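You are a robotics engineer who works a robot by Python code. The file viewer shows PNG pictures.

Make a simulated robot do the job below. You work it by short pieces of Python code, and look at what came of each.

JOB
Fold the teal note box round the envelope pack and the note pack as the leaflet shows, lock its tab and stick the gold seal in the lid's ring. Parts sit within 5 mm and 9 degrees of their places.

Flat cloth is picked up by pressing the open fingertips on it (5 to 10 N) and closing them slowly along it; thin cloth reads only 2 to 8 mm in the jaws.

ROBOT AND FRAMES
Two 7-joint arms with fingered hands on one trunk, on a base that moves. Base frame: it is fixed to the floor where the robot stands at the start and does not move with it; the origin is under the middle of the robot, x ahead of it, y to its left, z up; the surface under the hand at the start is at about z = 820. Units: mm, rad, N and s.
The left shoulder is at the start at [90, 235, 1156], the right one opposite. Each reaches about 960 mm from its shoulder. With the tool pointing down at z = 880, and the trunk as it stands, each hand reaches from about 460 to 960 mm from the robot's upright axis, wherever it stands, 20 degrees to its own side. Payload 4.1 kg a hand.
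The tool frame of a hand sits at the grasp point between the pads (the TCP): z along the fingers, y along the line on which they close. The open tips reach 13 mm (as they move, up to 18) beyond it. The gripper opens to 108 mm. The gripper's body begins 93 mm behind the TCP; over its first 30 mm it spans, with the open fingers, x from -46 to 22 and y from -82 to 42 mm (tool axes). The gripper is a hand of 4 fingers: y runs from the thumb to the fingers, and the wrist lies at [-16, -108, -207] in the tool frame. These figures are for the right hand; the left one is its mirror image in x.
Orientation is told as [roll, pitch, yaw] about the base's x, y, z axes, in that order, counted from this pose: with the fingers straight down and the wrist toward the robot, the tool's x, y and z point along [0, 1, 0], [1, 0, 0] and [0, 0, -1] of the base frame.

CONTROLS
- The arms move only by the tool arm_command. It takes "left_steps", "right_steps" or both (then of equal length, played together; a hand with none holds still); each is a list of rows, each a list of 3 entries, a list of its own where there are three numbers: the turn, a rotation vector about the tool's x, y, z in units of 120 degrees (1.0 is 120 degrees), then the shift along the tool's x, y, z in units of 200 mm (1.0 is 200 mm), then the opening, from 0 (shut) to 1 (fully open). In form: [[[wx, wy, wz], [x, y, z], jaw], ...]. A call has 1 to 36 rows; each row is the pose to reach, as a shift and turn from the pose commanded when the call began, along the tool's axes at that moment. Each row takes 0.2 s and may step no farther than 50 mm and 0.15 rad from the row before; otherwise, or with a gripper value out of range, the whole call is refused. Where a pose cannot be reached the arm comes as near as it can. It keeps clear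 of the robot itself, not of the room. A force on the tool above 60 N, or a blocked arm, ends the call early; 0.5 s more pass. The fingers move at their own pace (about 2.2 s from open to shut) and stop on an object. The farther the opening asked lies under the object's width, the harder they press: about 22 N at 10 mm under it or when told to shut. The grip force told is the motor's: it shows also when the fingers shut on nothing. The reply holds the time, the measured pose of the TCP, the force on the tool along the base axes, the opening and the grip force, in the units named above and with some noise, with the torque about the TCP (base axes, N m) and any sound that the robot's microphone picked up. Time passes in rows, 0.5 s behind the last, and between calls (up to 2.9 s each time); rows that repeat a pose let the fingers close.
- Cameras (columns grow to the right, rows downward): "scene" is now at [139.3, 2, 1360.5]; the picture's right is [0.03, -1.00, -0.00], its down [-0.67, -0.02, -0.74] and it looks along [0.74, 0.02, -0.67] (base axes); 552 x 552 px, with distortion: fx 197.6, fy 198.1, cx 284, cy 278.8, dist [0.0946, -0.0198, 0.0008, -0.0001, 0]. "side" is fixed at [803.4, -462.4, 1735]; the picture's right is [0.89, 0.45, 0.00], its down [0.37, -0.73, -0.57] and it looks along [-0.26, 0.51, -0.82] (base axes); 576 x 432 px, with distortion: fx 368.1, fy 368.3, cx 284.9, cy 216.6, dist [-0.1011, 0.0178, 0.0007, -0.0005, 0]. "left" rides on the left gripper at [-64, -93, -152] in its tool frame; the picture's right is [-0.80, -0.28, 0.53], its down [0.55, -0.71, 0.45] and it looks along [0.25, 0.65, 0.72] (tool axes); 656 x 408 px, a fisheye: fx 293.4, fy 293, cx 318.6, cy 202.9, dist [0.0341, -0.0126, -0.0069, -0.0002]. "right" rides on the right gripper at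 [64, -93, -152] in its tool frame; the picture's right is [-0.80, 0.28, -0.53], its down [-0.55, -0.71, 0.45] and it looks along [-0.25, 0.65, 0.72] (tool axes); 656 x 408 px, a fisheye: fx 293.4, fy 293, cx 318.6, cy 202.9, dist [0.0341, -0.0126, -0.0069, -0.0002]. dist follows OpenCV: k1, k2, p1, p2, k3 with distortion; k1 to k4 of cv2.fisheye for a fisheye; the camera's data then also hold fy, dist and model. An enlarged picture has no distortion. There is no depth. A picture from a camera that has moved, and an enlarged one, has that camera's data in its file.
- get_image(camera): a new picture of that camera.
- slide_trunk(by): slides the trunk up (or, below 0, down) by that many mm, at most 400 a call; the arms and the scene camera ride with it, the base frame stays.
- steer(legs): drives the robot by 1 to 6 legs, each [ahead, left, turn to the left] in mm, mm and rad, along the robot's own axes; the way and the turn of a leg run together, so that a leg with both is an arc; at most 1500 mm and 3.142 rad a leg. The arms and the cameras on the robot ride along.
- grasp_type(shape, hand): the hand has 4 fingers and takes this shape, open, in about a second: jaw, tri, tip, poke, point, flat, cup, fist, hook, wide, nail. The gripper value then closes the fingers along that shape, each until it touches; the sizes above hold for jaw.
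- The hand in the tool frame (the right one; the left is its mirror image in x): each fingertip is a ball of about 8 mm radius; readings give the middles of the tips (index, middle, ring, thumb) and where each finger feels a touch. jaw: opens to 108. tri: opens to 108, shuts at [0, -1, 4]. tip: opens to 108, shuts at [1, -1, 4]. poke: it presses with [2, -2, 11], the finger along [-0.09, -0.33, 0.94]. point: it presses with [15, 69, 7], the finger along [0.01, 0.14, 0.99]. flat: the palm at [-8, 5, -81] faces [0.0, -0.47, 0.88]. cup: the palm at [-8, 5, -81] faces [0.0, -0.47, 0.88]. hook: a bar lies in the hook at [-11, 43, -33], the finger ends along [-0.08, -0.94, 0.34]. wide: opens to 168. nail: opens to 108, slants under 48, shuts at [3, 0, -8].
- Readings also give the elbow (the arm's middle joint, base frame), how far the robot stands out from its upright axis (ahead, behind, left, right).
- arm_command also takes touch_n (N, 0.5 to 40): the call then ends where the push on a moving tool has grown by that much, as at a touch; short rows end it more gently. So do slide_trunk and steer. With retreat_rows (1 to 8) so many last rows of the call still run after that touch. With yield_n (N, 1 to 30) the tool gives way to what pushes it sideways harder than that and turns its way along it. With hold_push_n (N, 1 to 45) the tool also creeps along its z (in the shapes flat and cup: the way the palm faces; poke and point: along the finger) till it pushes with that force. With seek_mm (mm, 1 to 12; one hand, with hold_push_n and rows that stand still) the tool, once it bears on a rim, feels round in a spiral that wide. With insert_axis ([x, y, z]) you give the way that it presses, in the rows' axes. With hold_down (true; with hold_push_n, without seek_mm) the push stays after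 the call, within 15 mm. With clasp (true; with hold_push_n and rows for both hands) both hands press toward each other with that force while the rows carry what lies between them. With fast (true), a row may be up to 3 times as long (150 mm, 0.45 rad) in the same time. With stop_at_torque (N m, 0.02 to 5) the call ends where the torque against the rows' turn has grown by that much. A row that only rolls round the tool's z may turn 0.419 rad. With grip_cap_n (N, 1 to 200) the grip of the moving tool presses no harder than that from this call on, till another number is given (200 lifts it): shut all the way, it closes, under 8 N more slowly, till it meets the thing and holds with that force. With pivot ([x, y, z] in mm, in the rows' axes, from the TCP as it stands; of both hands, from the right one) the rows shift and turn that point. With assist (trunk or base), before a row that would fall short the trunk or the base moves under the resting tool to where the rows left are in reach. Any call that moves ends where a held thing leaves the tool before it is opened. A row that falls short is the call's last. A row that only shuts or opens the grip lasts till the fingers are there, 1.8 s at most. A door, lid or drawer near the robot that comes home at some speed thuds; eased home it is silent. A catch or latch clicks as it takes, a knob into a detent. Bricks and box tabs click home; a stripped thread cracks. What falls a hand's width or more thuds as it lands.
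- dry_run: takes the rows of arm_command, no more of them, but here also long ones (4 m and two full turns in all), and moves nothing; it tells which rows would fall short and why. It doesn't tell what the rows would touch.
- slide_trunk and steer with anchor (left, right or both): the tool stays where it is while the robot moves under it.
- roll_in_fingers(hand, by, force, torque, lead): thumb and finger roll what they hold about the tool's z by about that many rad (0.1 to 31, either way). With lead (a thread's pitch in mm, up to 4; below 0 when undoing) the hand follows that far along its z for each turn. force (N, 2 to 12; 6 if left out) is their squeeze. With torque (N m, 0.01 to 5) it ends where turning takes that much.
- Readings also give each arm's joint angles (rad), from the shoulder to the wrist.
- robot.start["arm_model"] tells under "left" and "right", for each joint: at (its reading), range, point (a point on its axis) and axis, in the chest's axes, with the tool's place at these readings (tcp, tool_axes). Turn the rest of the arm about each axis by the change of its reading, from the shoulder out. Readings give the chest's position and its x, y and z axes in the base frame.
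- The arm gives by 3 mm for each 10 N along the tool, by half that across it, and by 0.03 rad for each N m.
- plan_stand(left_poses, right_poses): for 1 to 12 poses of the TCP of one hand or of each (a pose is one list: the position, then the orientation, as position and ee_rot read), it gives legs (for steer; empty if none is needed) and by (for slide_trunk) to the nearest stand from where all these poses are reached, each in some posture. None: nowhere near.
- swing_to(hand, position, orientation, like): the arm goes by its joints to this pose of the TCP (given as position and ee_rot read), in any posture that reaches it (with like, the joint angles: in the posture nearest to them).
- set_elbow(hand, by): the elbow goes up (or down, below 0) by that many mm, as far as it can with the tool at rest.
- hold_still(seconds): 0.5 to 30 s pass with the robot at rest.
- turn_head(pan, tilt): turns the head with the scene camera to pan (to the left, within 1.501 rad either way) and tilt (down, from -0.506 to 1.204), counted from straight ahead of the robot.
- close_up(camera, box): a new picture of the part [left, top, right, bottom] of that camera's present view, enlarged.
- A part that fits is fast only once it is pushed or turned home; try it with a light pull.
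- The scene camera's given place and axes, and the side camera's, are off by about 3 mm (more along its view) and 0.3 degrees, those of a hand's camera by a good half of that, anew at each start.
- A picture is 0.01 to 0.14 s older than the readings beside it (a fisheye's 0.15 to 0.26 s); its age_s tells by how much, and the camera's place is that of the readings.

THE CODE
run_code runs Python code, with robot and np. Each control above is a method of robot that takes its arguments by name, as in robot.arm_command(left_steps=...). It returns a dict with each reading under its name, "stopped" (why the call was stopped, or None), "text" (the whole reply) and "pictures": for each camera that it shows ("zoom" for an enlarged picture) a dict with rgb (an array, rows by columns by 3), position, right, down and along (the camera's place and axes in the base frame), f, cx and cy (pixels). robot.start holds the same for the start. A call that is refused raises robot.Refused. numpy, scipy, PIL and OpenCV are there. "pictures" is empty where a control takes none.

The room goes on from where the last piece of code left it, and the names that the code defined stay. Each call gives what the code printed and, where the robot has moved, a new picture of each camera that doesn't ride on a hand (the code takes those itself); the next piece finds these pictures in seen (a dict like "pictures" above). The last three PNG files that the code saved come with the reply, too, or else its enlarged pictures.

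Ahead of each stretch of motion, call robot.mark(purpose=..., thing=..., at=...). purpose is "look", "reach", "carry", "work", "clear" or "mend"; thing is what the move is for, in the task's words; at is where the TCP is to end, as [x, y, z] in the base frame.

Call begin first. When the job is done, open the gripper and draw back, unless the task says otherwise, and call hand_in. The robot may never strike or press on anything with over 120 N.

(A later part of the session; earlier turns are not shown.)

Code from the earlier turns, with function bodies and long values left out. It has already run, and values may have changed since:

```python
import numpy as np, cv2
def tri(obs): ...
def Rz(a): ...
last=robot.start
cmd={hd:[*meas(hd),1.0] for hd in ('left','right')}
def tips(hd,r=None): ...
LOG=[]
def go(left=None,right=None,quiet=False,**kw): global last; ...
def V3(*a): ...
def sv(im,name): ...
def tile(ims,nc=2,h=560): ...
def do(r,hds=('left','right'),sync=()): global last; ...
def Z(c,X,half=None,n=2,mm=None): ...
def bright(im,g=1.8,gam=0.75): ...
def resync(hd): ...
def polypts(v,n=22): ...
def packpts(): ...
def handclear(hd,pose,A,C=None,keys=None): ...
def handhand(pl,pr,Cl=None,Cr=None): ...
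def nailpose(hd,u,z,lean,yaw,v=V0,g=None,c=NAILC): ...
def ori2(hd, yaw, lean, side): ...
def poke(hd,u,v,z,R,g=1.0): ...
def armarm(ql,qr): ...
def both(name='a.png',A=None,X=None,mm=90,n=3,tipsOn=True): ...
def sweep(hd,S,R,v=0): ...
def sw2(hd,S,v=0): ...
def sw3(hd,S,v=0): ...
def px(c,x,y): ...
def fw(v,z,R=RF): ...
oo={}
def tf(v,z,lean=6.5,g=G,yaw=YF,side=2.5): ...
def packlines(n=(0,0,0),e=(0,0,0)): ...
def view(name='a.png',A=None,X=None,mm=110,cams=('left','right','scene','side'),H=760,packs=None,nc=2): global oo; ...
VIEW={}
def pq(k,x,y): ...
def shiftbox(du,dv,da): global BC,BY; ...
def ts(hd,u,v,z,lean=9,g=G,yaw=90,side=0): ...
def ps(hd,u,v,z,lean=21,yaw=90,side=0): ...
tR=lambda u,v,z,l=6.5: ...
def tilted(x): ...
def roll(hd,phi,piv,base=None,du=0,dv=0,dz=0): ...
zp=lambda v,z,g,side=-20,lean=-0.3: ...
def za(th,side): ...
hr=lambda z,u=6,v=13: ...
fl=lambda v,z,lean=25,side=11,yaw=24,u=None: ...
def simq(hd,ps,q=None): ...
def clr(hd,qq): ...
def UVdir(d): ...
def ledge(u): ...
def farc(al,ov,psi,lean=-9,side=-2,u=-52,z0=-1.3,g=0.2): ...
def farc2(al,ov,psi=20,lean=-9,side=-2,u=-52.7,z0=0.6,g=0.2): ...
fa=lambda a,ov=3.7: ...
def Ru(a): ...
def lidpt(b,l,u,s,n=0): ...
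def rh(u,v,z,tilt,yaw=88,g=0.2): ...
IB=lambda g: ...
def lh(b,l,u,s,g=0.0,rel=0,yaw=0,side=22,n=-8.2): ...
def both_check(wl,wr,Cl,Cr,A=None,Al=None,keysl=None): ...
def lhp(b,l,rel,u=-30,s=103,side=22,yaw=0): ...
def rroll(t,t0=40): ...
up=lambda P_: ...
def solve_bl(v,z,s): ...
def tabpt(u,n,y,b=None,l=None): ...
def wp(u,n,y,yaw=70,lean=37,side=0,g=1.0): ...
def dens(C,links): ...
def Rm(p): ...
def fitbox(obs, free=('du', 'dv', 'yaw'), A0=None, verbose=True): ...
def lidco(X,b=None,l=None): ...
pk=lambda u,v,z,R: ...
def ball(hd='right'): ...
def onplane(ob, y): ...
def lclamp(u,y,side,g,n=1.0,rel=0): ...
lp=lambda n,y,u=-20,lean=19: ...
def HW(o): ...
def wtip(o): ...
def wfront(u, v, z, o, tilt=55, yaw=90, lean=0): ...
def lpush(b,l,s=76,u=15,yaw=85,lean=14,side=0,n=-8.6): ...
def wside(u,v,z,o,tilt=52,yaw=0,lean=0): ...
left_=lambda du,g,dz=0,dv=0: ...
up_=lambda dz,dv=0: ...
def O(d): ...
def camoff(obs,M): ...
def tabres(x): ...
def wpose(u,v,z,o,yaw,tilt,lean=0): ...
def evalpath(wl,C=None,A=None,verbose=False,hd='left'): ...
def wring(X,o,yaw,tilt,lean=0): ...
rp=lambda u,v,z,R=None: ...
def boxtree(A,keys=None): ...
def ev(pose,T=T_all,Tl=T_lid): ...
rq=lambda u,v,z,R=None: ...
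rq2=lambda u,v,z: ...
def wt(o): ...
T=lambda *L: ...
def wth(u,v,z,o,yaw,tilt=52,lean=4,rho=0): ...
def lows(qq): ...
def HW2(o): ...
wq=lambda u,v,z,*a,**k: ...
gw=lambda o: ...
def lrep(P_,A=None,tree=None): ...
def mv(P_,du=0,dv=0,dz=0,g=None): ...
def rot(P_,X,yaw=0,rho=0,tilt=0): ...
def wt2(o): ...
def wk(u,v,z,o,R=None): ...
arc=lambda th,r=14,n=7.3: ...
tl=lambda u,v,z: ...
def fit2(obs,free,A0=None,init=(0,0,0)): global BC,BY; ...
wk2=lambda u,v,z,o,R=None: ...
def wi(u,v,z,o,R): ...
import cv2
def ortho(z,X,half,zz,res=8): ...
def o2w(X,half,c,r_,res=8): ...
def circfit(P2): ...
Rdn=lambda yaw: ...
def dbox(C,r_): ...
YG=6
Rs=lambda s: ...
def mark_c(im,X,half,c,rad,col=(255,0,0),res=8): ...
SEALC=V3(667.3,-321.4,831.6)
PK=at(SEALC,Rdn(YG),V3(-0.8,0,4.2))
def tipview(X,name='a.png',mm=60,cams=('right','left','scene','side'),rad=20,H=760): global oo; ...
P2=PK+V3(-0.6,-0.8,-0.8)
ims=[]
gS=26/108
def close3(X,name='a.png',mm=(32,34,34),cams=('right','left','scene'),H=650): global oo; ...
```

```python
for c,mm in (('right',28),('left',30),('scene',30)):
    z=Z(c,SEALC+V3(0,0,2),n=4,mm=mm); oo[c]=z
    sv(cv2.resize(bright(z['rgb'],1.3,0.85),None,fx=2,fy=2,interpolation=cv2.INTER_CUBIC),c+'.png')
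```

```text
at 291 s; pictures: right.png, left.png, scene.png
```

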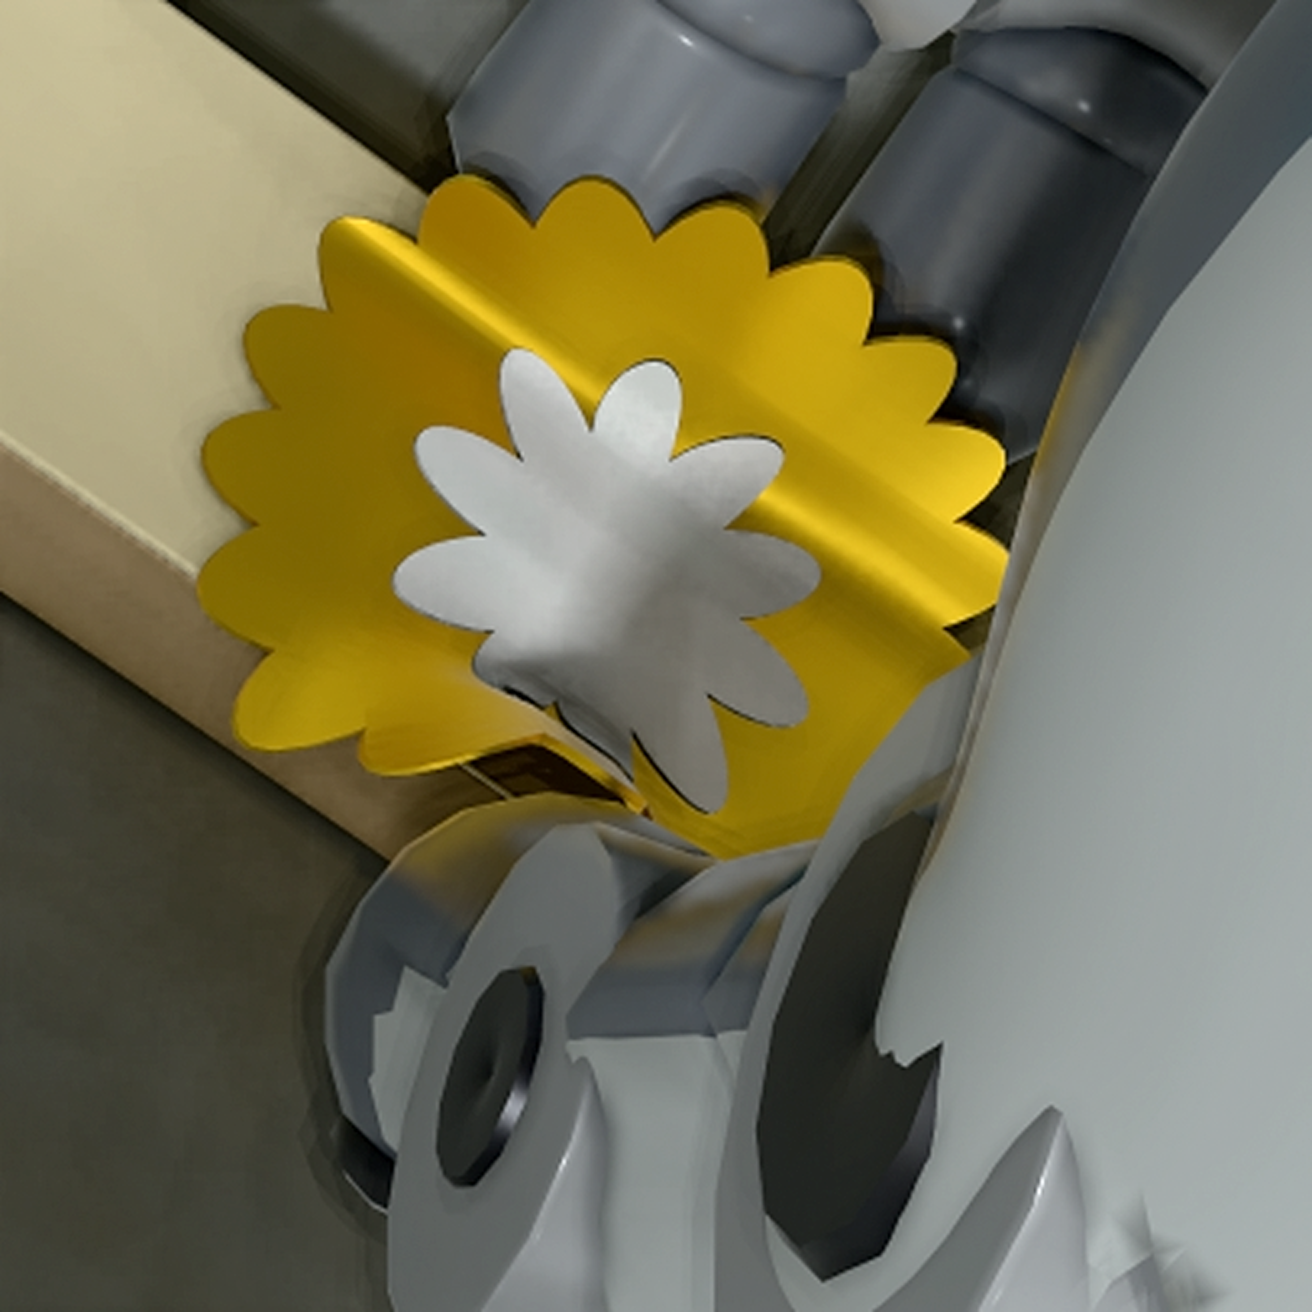

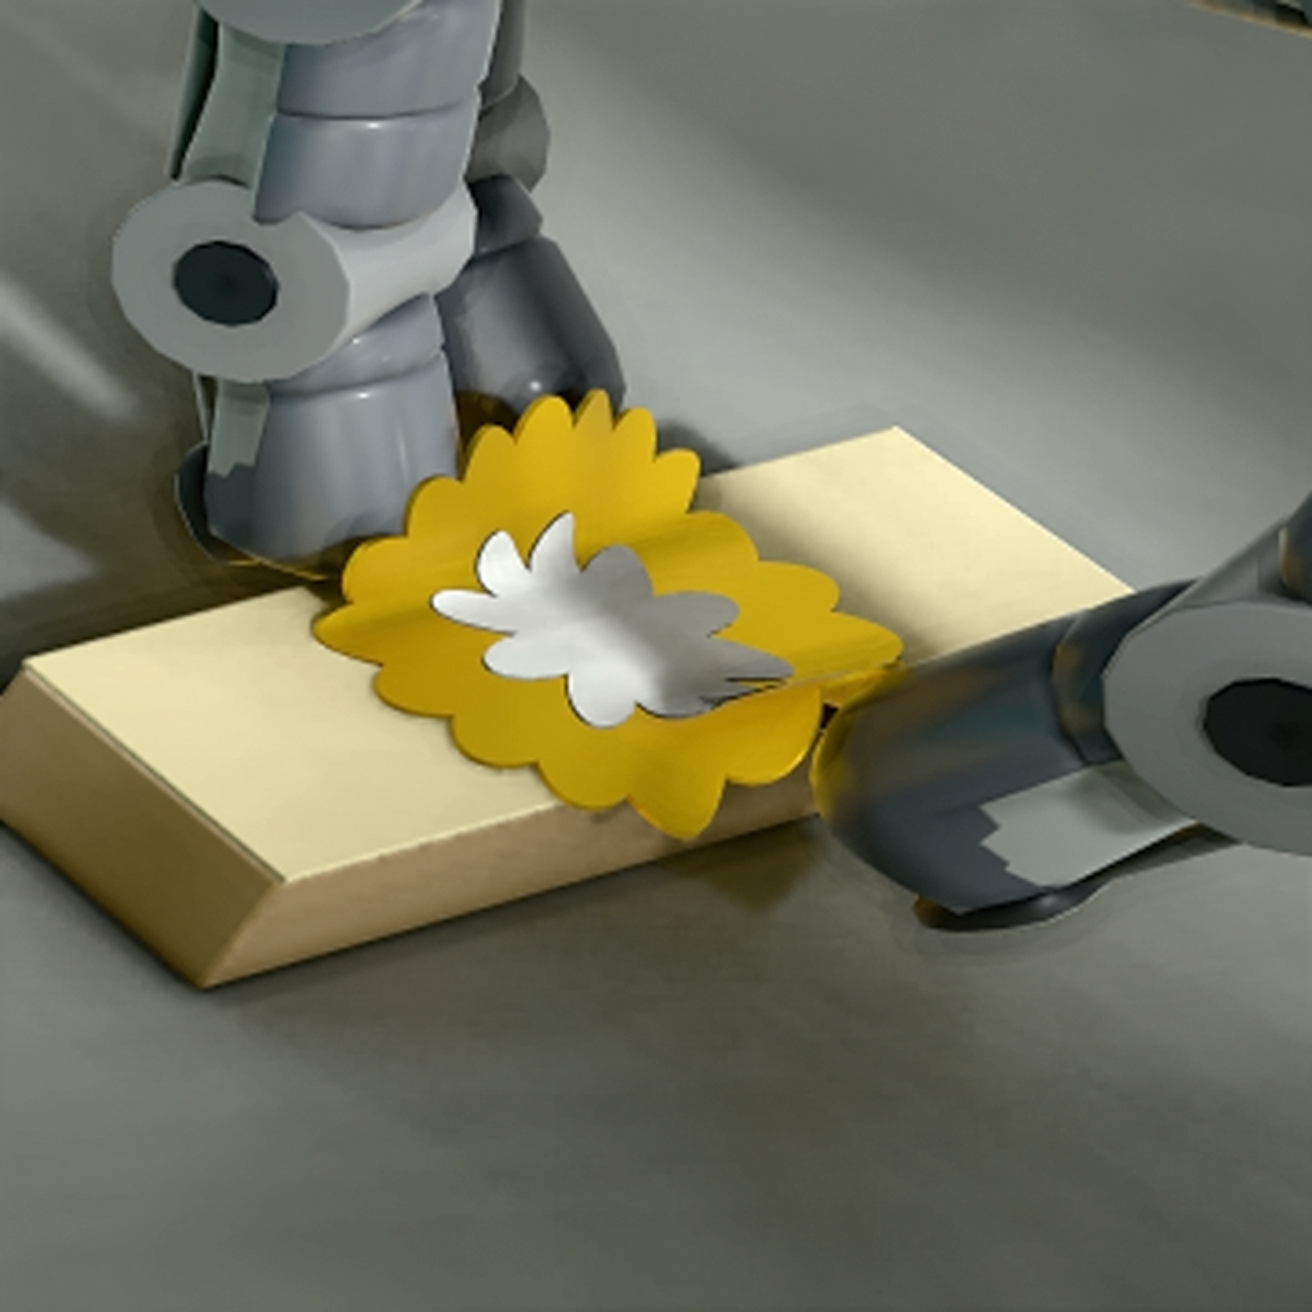

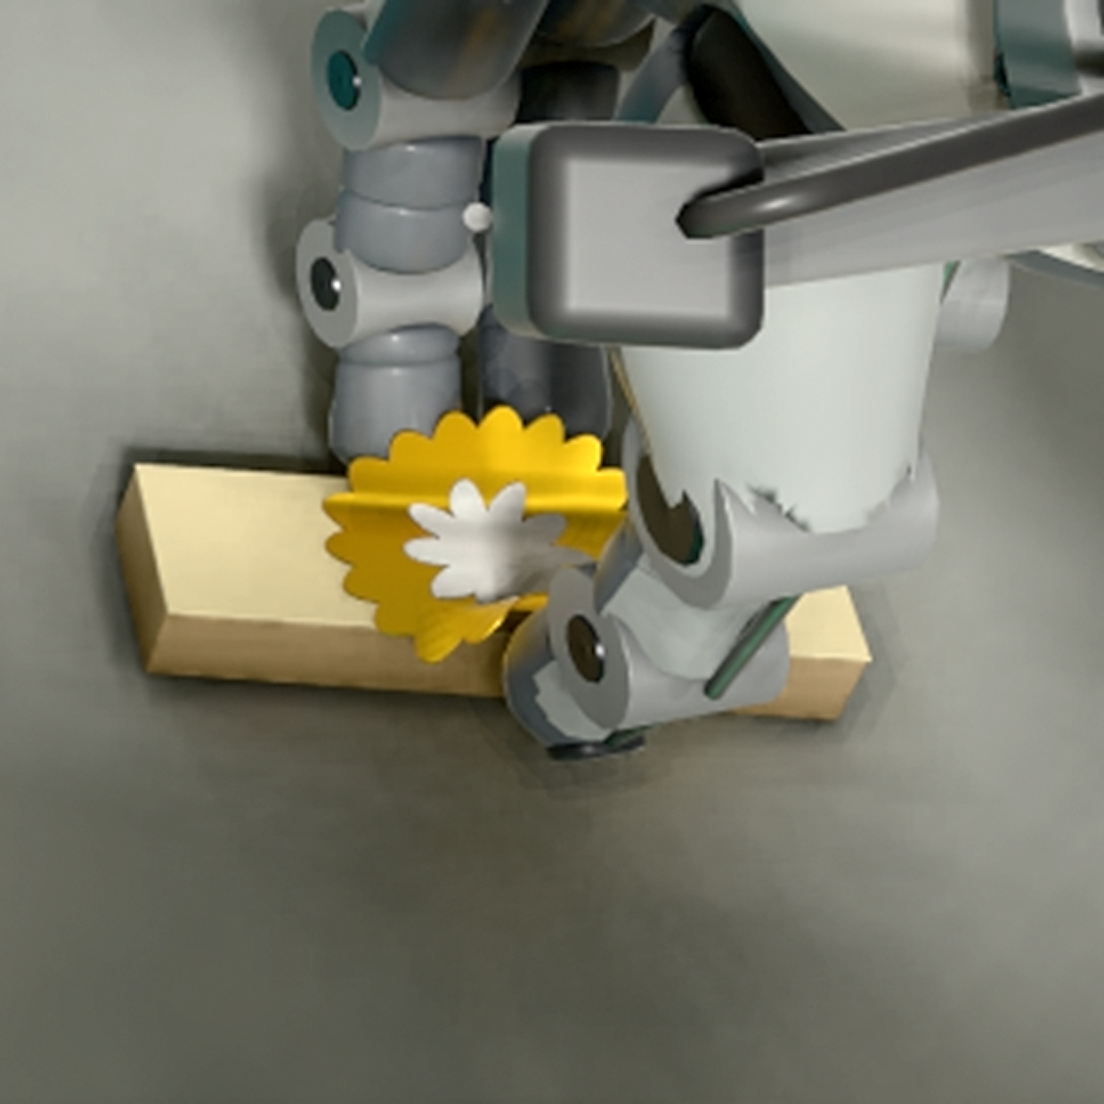

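```python
P3=cmd['right'][0].copy()
robot.mark(purpose='carry',thing='gold seal',at=(P3+V3(0,0,5)).round(1).tolist())
r=go(right=[(P3+V3(0,0,dz),Rdn(YG),gS) for dz in (1.2,2.5,3.8,5.0)],grip_cap_n=4)
print(tips('right').round(1))
close3(SEALC+V3(0,0,5))
```

```text
t 292.8 stopped: None
right p [668.4, -321.7, 845.6] rpy [-0.2  0.3  6.3] F [-0.2, 0.0, 1.1] open 26.9 grip 2.6 elb [434.8, -642.7, 1171.1]
   tips [[9.0, 19.9, 4.5], [-7.8, 19.7, 4.1], [-26.8, -6.9, -61.2], [-1.7, -22.2, 3.2]] err [ 1.2 -0.7  1.6] 0.45 q [1.239, 1.354, -1.693, 2.363, 0.499, -1.061, 1.66]
  > right joints allow a turn about the tool's z of: [1.571, -0.873]
[[ 687.2 -310.6  841. ]
 [ 688.8 -327.3  841.4]
 [ 664.8 -348.9  906.9]
 [ 646.5 -325.8  842.5]]
at 293 s; pictures: scene, side, a.png
```

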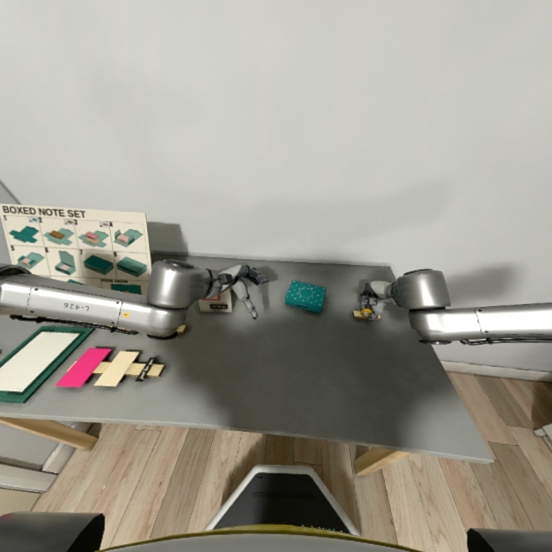

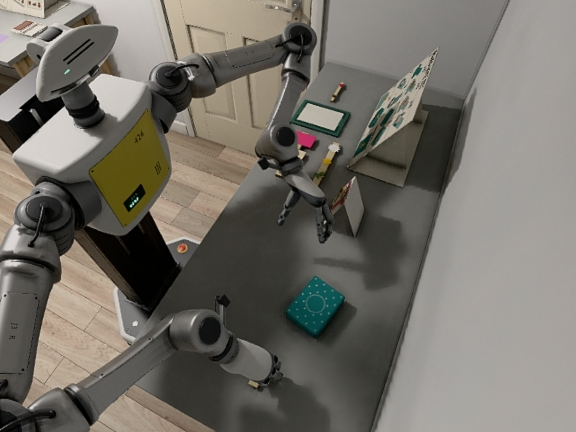

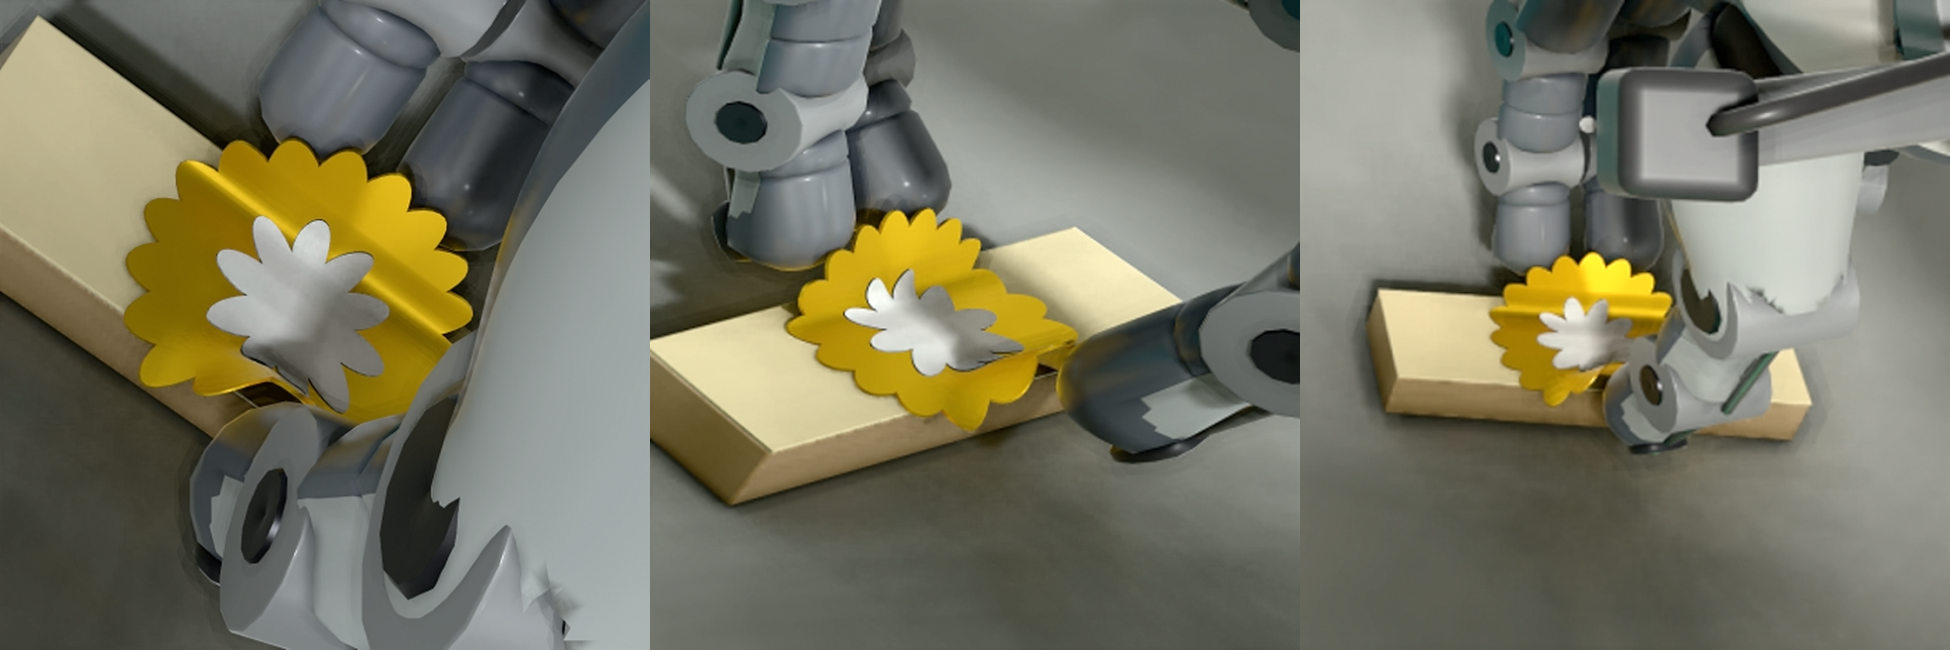

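```python
oo={}
for k,(c,mm) in zip('abc',(('right',28),('left',30),('scene',30))):
    z=Z(c,SEALC+V3(0,0,4),n=4,mm=mm); oo[k]=z; print(z['rgb'].shape)
    sv(cv2.resize(bright(z['rgb'],1.3,0.85),None,fx=2,fy=2,interpolation=cv2.INTER_CUBIC),c+'.png')
```

```text
(656, 656, 3)
(656, 656, 3)
(552, 552, 3)
at 293 s; pictures: right.png, left.png, scene.png
```

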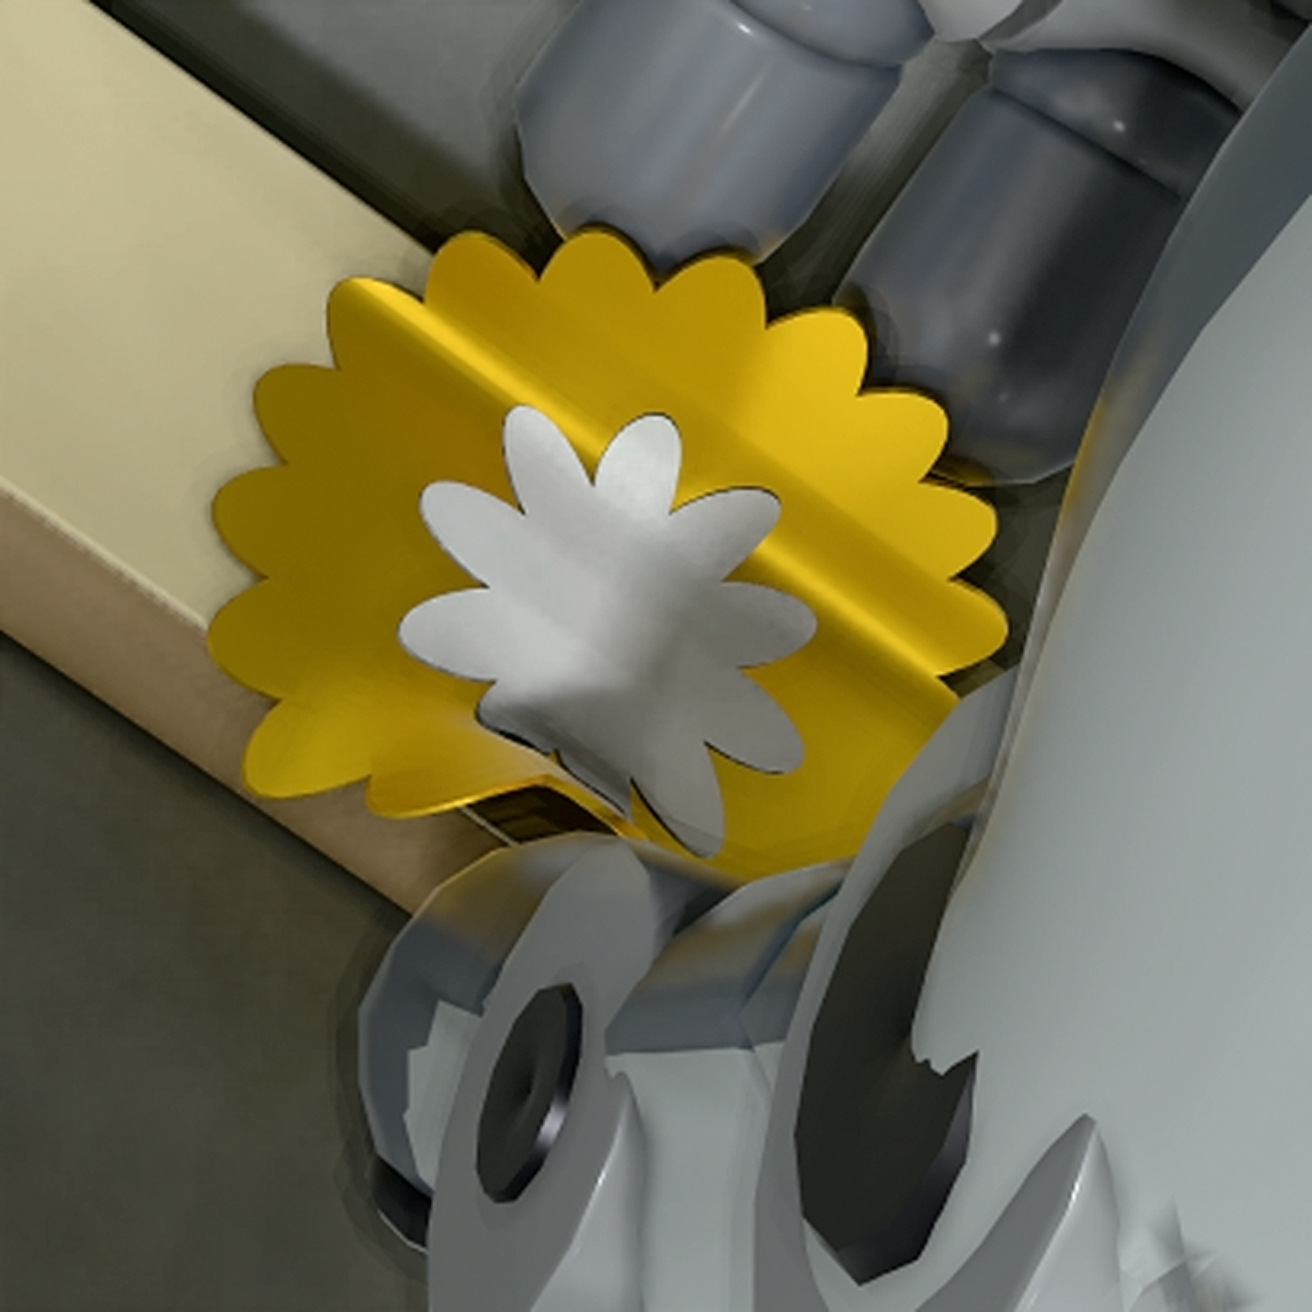

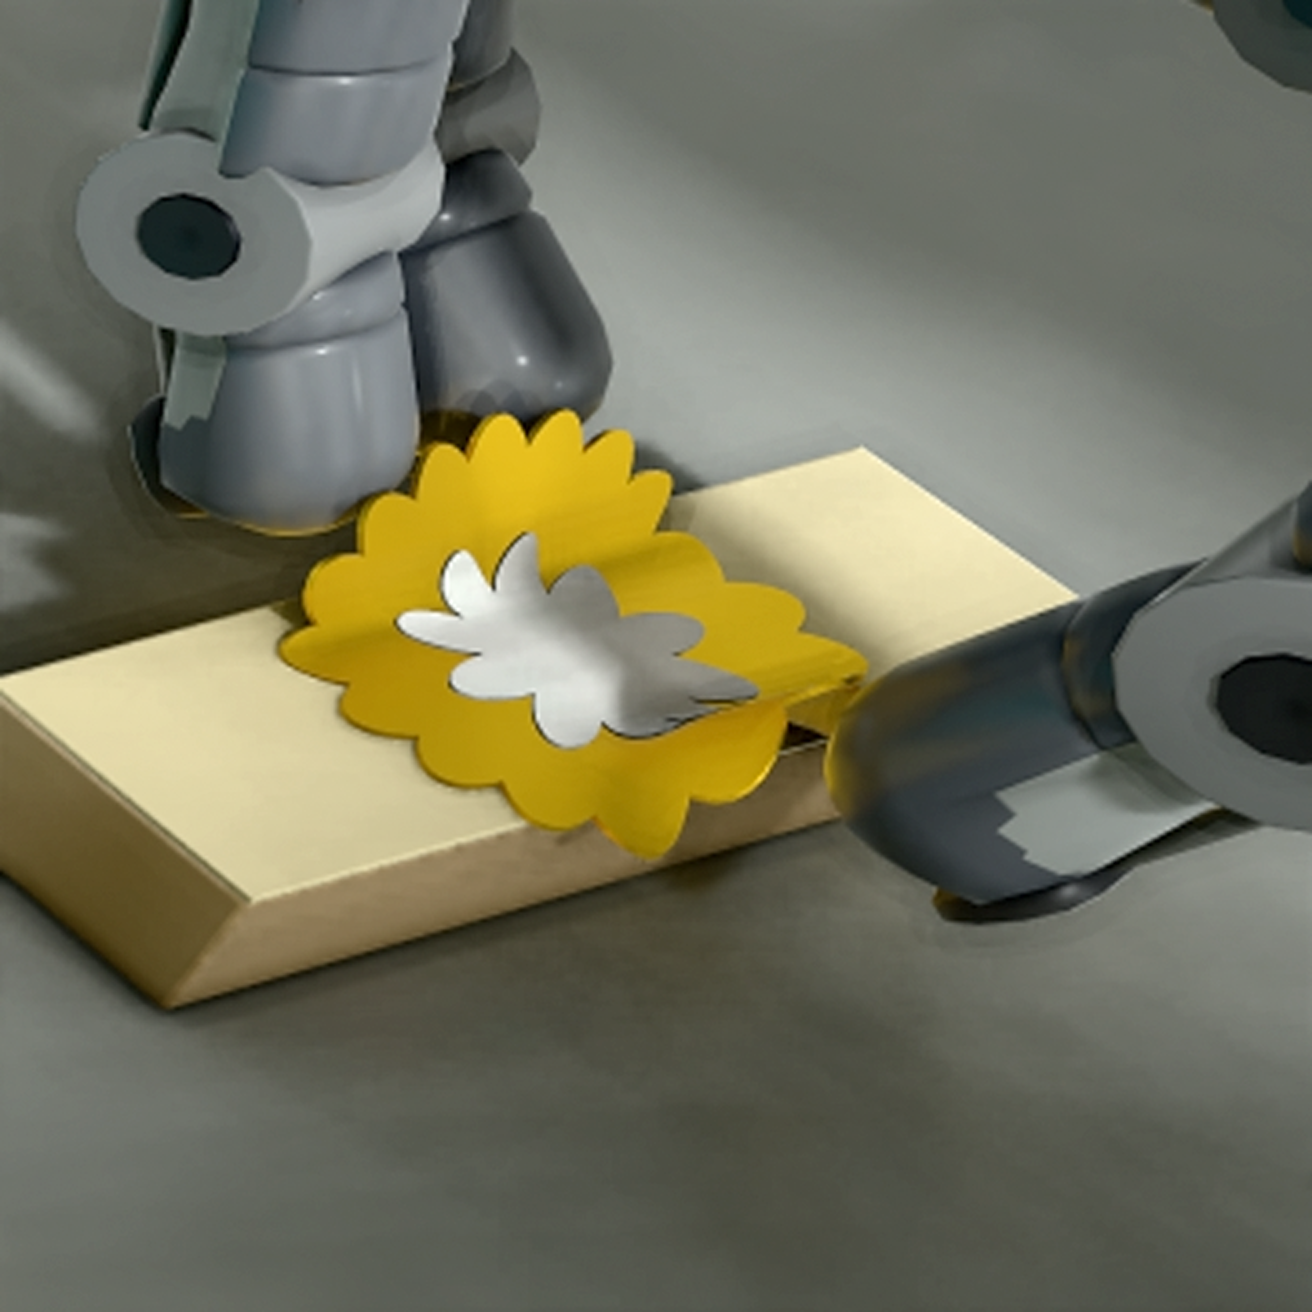

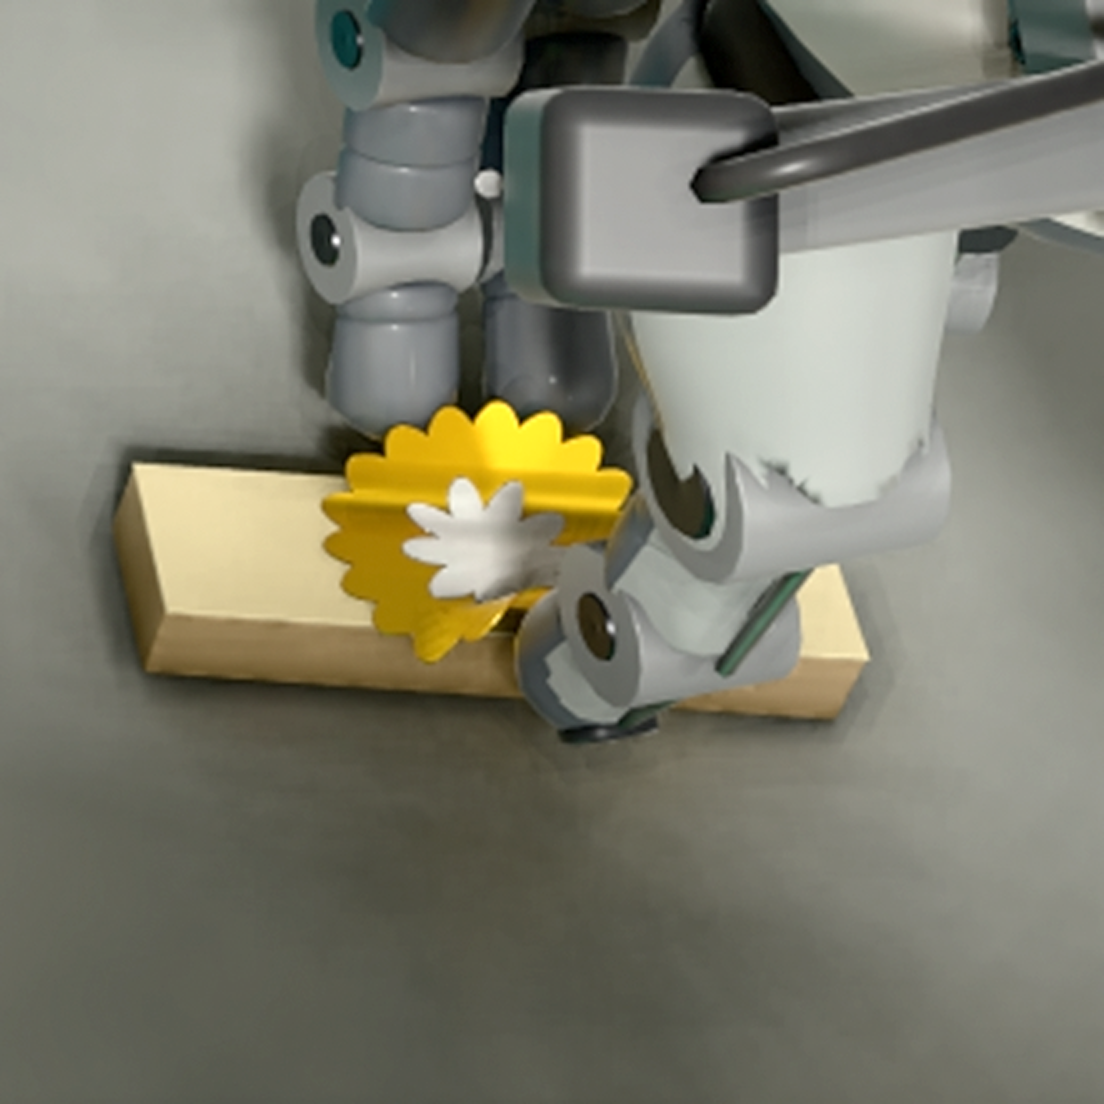

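```python
def t2(**k):
    X,res=tri([(oo[a],[(p[0]+.5)/2-.5,(p[1]+.5)/2-.5]) for a,p in k.items()]); return X,res
pts={0:((268,372),(345,712),(323,545)),1:((345,282),(282,650),(322,505)),2:((465,232),(312,578),(347,462)),3:((598,228),(372,498),(392,427)),4:((735,255),(440,445),(447,406)),
5:((845,312),(500,412),(497,401)),6:((938,405),(568,410),(550,413)),7:((995,515),(622,432),(596,437)),8:((1005,630),(665,474),(632,478)),
-1:((212,510),(435,778),(343,588)),-2:((208,640),(545,828),(385,630)),-3:((255,785),(650,858),(430,662)),-4:((380,808),(745,795),(475,640)),
'p0':((428,488),(452,688),(403,548)),'p1':((518,405),(397,621),(408,508)),'p2':((662,413),(456,550),(461,478)),'p3':((777,496),(530,533),(518,482)),'p-1':((398,635),(562,747),(436,590))}
for k,(a,b,c) in pts.items():
    X,res=t2(a=a,b=b,c=c); print(k,((X-SEALC)@Rz(2)).round(1),res)
print(((tips('right')-SEALC)@Rz(2)).round(1))
```

```text
0 [ 1.  20.  -0.2] [0.3 0.4 0.7]
1 [ 7.2 18.9 -0.2] [0.3 0.5 0.7]
2 [10.  16.4  4.2] [0.6 0.2 0.7]
3 [11.8 12.   8.9] [0.4 0.3 0.6]
4 [13.1  6.3 11.5] [0.3 0.1 0.4]
5 [13.8  0.5 12.3] [0.3 0.3 0.4]
6 [13.4 -5.8 11.2] [0.4 0.1 0.5]
7 [ 12.4 -11.7   8.4] [0.4 0.1 0.4]
8 [ 10.3 -16.5   4.3] [0.2 0.4 0.5]
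-1 [-5.6 19.  -0.4] [0.4 0.3 0.4]
-2 [-11.3  15.9  -0.3] [0.2 0.1 0.2]
-3 [-15.4  11.2  -0.7] [0.2 0.1 0.3]
-4 [-15.7   7.5   4.6] [0.3 0.2 0.5]
p0 [ 0.8 10.9  0.1] [0.3 0.2 0.5]
p1 [7.  9.  0.1] [0.4 0.3 0.6]
p2 [9.3 3.4 3.5] [0.2 0.3 0.4]
p3 [ 9.3 -3.4  3.4] [0.4 0.2 0.5]
p-1 [-6.   8.9  0.4] [0.2 0.  0.2]
[[ 20.2  10.1   9.4]
 [ 21.3  -6.7   9.8]
 [ -3.5 -27.4  75.3]
 [-20.9  -3.7  10.9]]
at 293 s; pictures: none, as the robot has not moved
```

```python
r=do(robot.hold_still(seconds=0.6),hds=('right','left'))
print(r['text'])
L_=[]
for r_ in LOG:
    for hd in ('left','right'):
        if hd+'_ft_force' in r_ and r_.get(hd+'_shape')=='poke':
            L_.append((round(float(np.linalg.norm(r_[hd+'_ft_force'])),1),(hd+'_touch:') in r_['text']))
print(sorted(x for x,t in L_ if t)[:20]); print(sorted(x for x,t in L_ if not t)[-20:])
```

```text
t 293.4 stopped: None
right p [668.5, -321.7, 845.7] rpy [-0.2  0.4  6.1] F [0.1, -0.4, 0.2] open 24.9 grip 1.2 elb [434.8, -642.7, 1171.1]
   tips [[9.1, 18.6, 3.4], [-7.9, 18.7, 3.6], [-26.8, -7.0, -64.1], [-0.8, -19.7, 2.7]] err [ 1.3 -0.7  1.7] 0.48 q [1.239, 1.354, -1.693, 2.363, 0.499, -1.061, 1.66]
left p [611.0, 10.1, 934.9] rpy [-33.7  -4.4   1.8] F [-0.5, -0.1, 0.5] open 108.5 grip 0.0 elb [381.0, 450.8, 1157.3]
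   tips [[-9.8, 60.1, 3.8], [10.1, 62.0, 3.7], [28.4, 62.5, 1.0], [8.0, -61.1, 1.1]] err [-1.   0.1 -0.1] 0.26 q [1.25, 1.232, -1.597, 2.463, 0.274, -0.834, 2.192]
  > left_mean force: [-0.15, 0.0, -0.18]
  > right_mean force: [0.02, -0.11, -0.37]
time_s: 293.4
left_position: [611.0, 10.1, 934.9]
left_ee_rot: [-0.589, -0.076, 0.031]
left_ft_force: [-0.5, -0.1, 0.5]
left_mean force: [-0.15, 0.0, -0.18]
left_torque: [-0.03, 0.0, 0.02]
left_opening: 108.5
left_grip_force: 0.0
left_shape: wide
left_fingertips: [[-9.8, 60.1, 3.8], [10.1, 62.0, 3.7], [28.4, 62.5, 1.0], [8.0, -61.1, 1.1]]
left_joint angles: [1.25, 1.232, -1.597, 2.463, 0.274, -0.834, 2.192]
left_elbow: [381.0, 450.8, 1157.3]
right_position: [668.5, -321.7, 845.7]
right_ee_rot: [-0.004, 0.007, 0.107]
right_ft_force: [0.1, -0.4, 0.2]
right_mean force: [0.02, -0.11, -0.37]
right_torque: [-0.01, -0.01, 0.01]
right_opening: 24.9
right_grip_force: 1.2
right_shape: tri
right_fingertips: [[9.1, 18.6, 3.4], [-7.9, 18.7, 3.6], [-26.8, -7.0, -64.1], [-0.8, -19.7, 2.7]]
right_joint angles: [1.239, 1.354, -1.693, 2.363, 0.499, -1.061, 1.66]
right_elbow: [434.8, -642.7, 1171.1]
trunk travel left (down, up): [-643.0, 297.0]
robot x, y, heading: [90.9, -114.4, 0.082]
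stands out: [616.0, 289.0, 611.0, 638.0]
chest position: [97.4, -109.0, 1133.8]
chest axes: [[0.9963, 0.0853, -0.0036], [-0.0853, 0.9964, 0.0003], [0.0036, 0.0, 1.0]]
head pan, tilt: [0.031, 0.73]
[0.2, 0.3, 0.4, 0.5, 0.5, 0.5, 0.7, 0.7, 0.7, 0.8, 0.8, 0.8, 0.9, 0.9, 0.9, 1.0, 1.1, 1.2, 1.2, 1.3]
[0.5, 0.6, 0.6, 0.7, 0.7, 0.7, 0.7, 0.7, 0.7, 0.8, 0.9, 0.9, 0.9, 0.9, 1.0, 1.0, 1.1, 1.2, 1.4, 1.9]
at 293 s; pictures: scene, side
```

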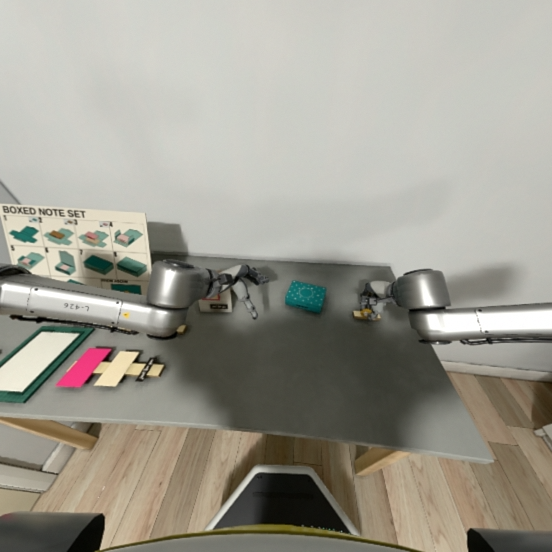

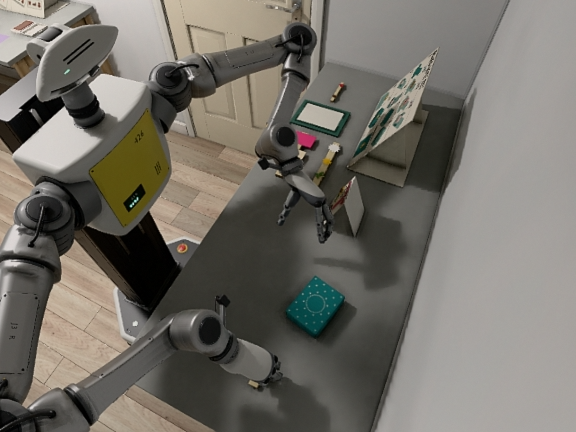

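```python
oo={}
for k,(c,mm) in zip('abc',(('right',28),('left',30),('scene',30))):
    z=Z(c,SEALC+V3(0,0,4),n=4,mm=mm); oo[k]=z
    sv(cv2.resize(bright(z['rgb'],1.3,0.85),None,fx=2,fy=2,interpolation=cv2.INTER_CUBIC),c+'.png')
print(((tips('right')-SEALC)@Rz(2)).round(1))
```

```text
[[ 19.1  10.1  10.5]
 [ 20.4  -6.9  10.4]
 [ -3.4 -27.3  78.4]
 [-18.4  -2.6  11.5]]
at 293 s; pictures: right.png, left.png, scene.png
```

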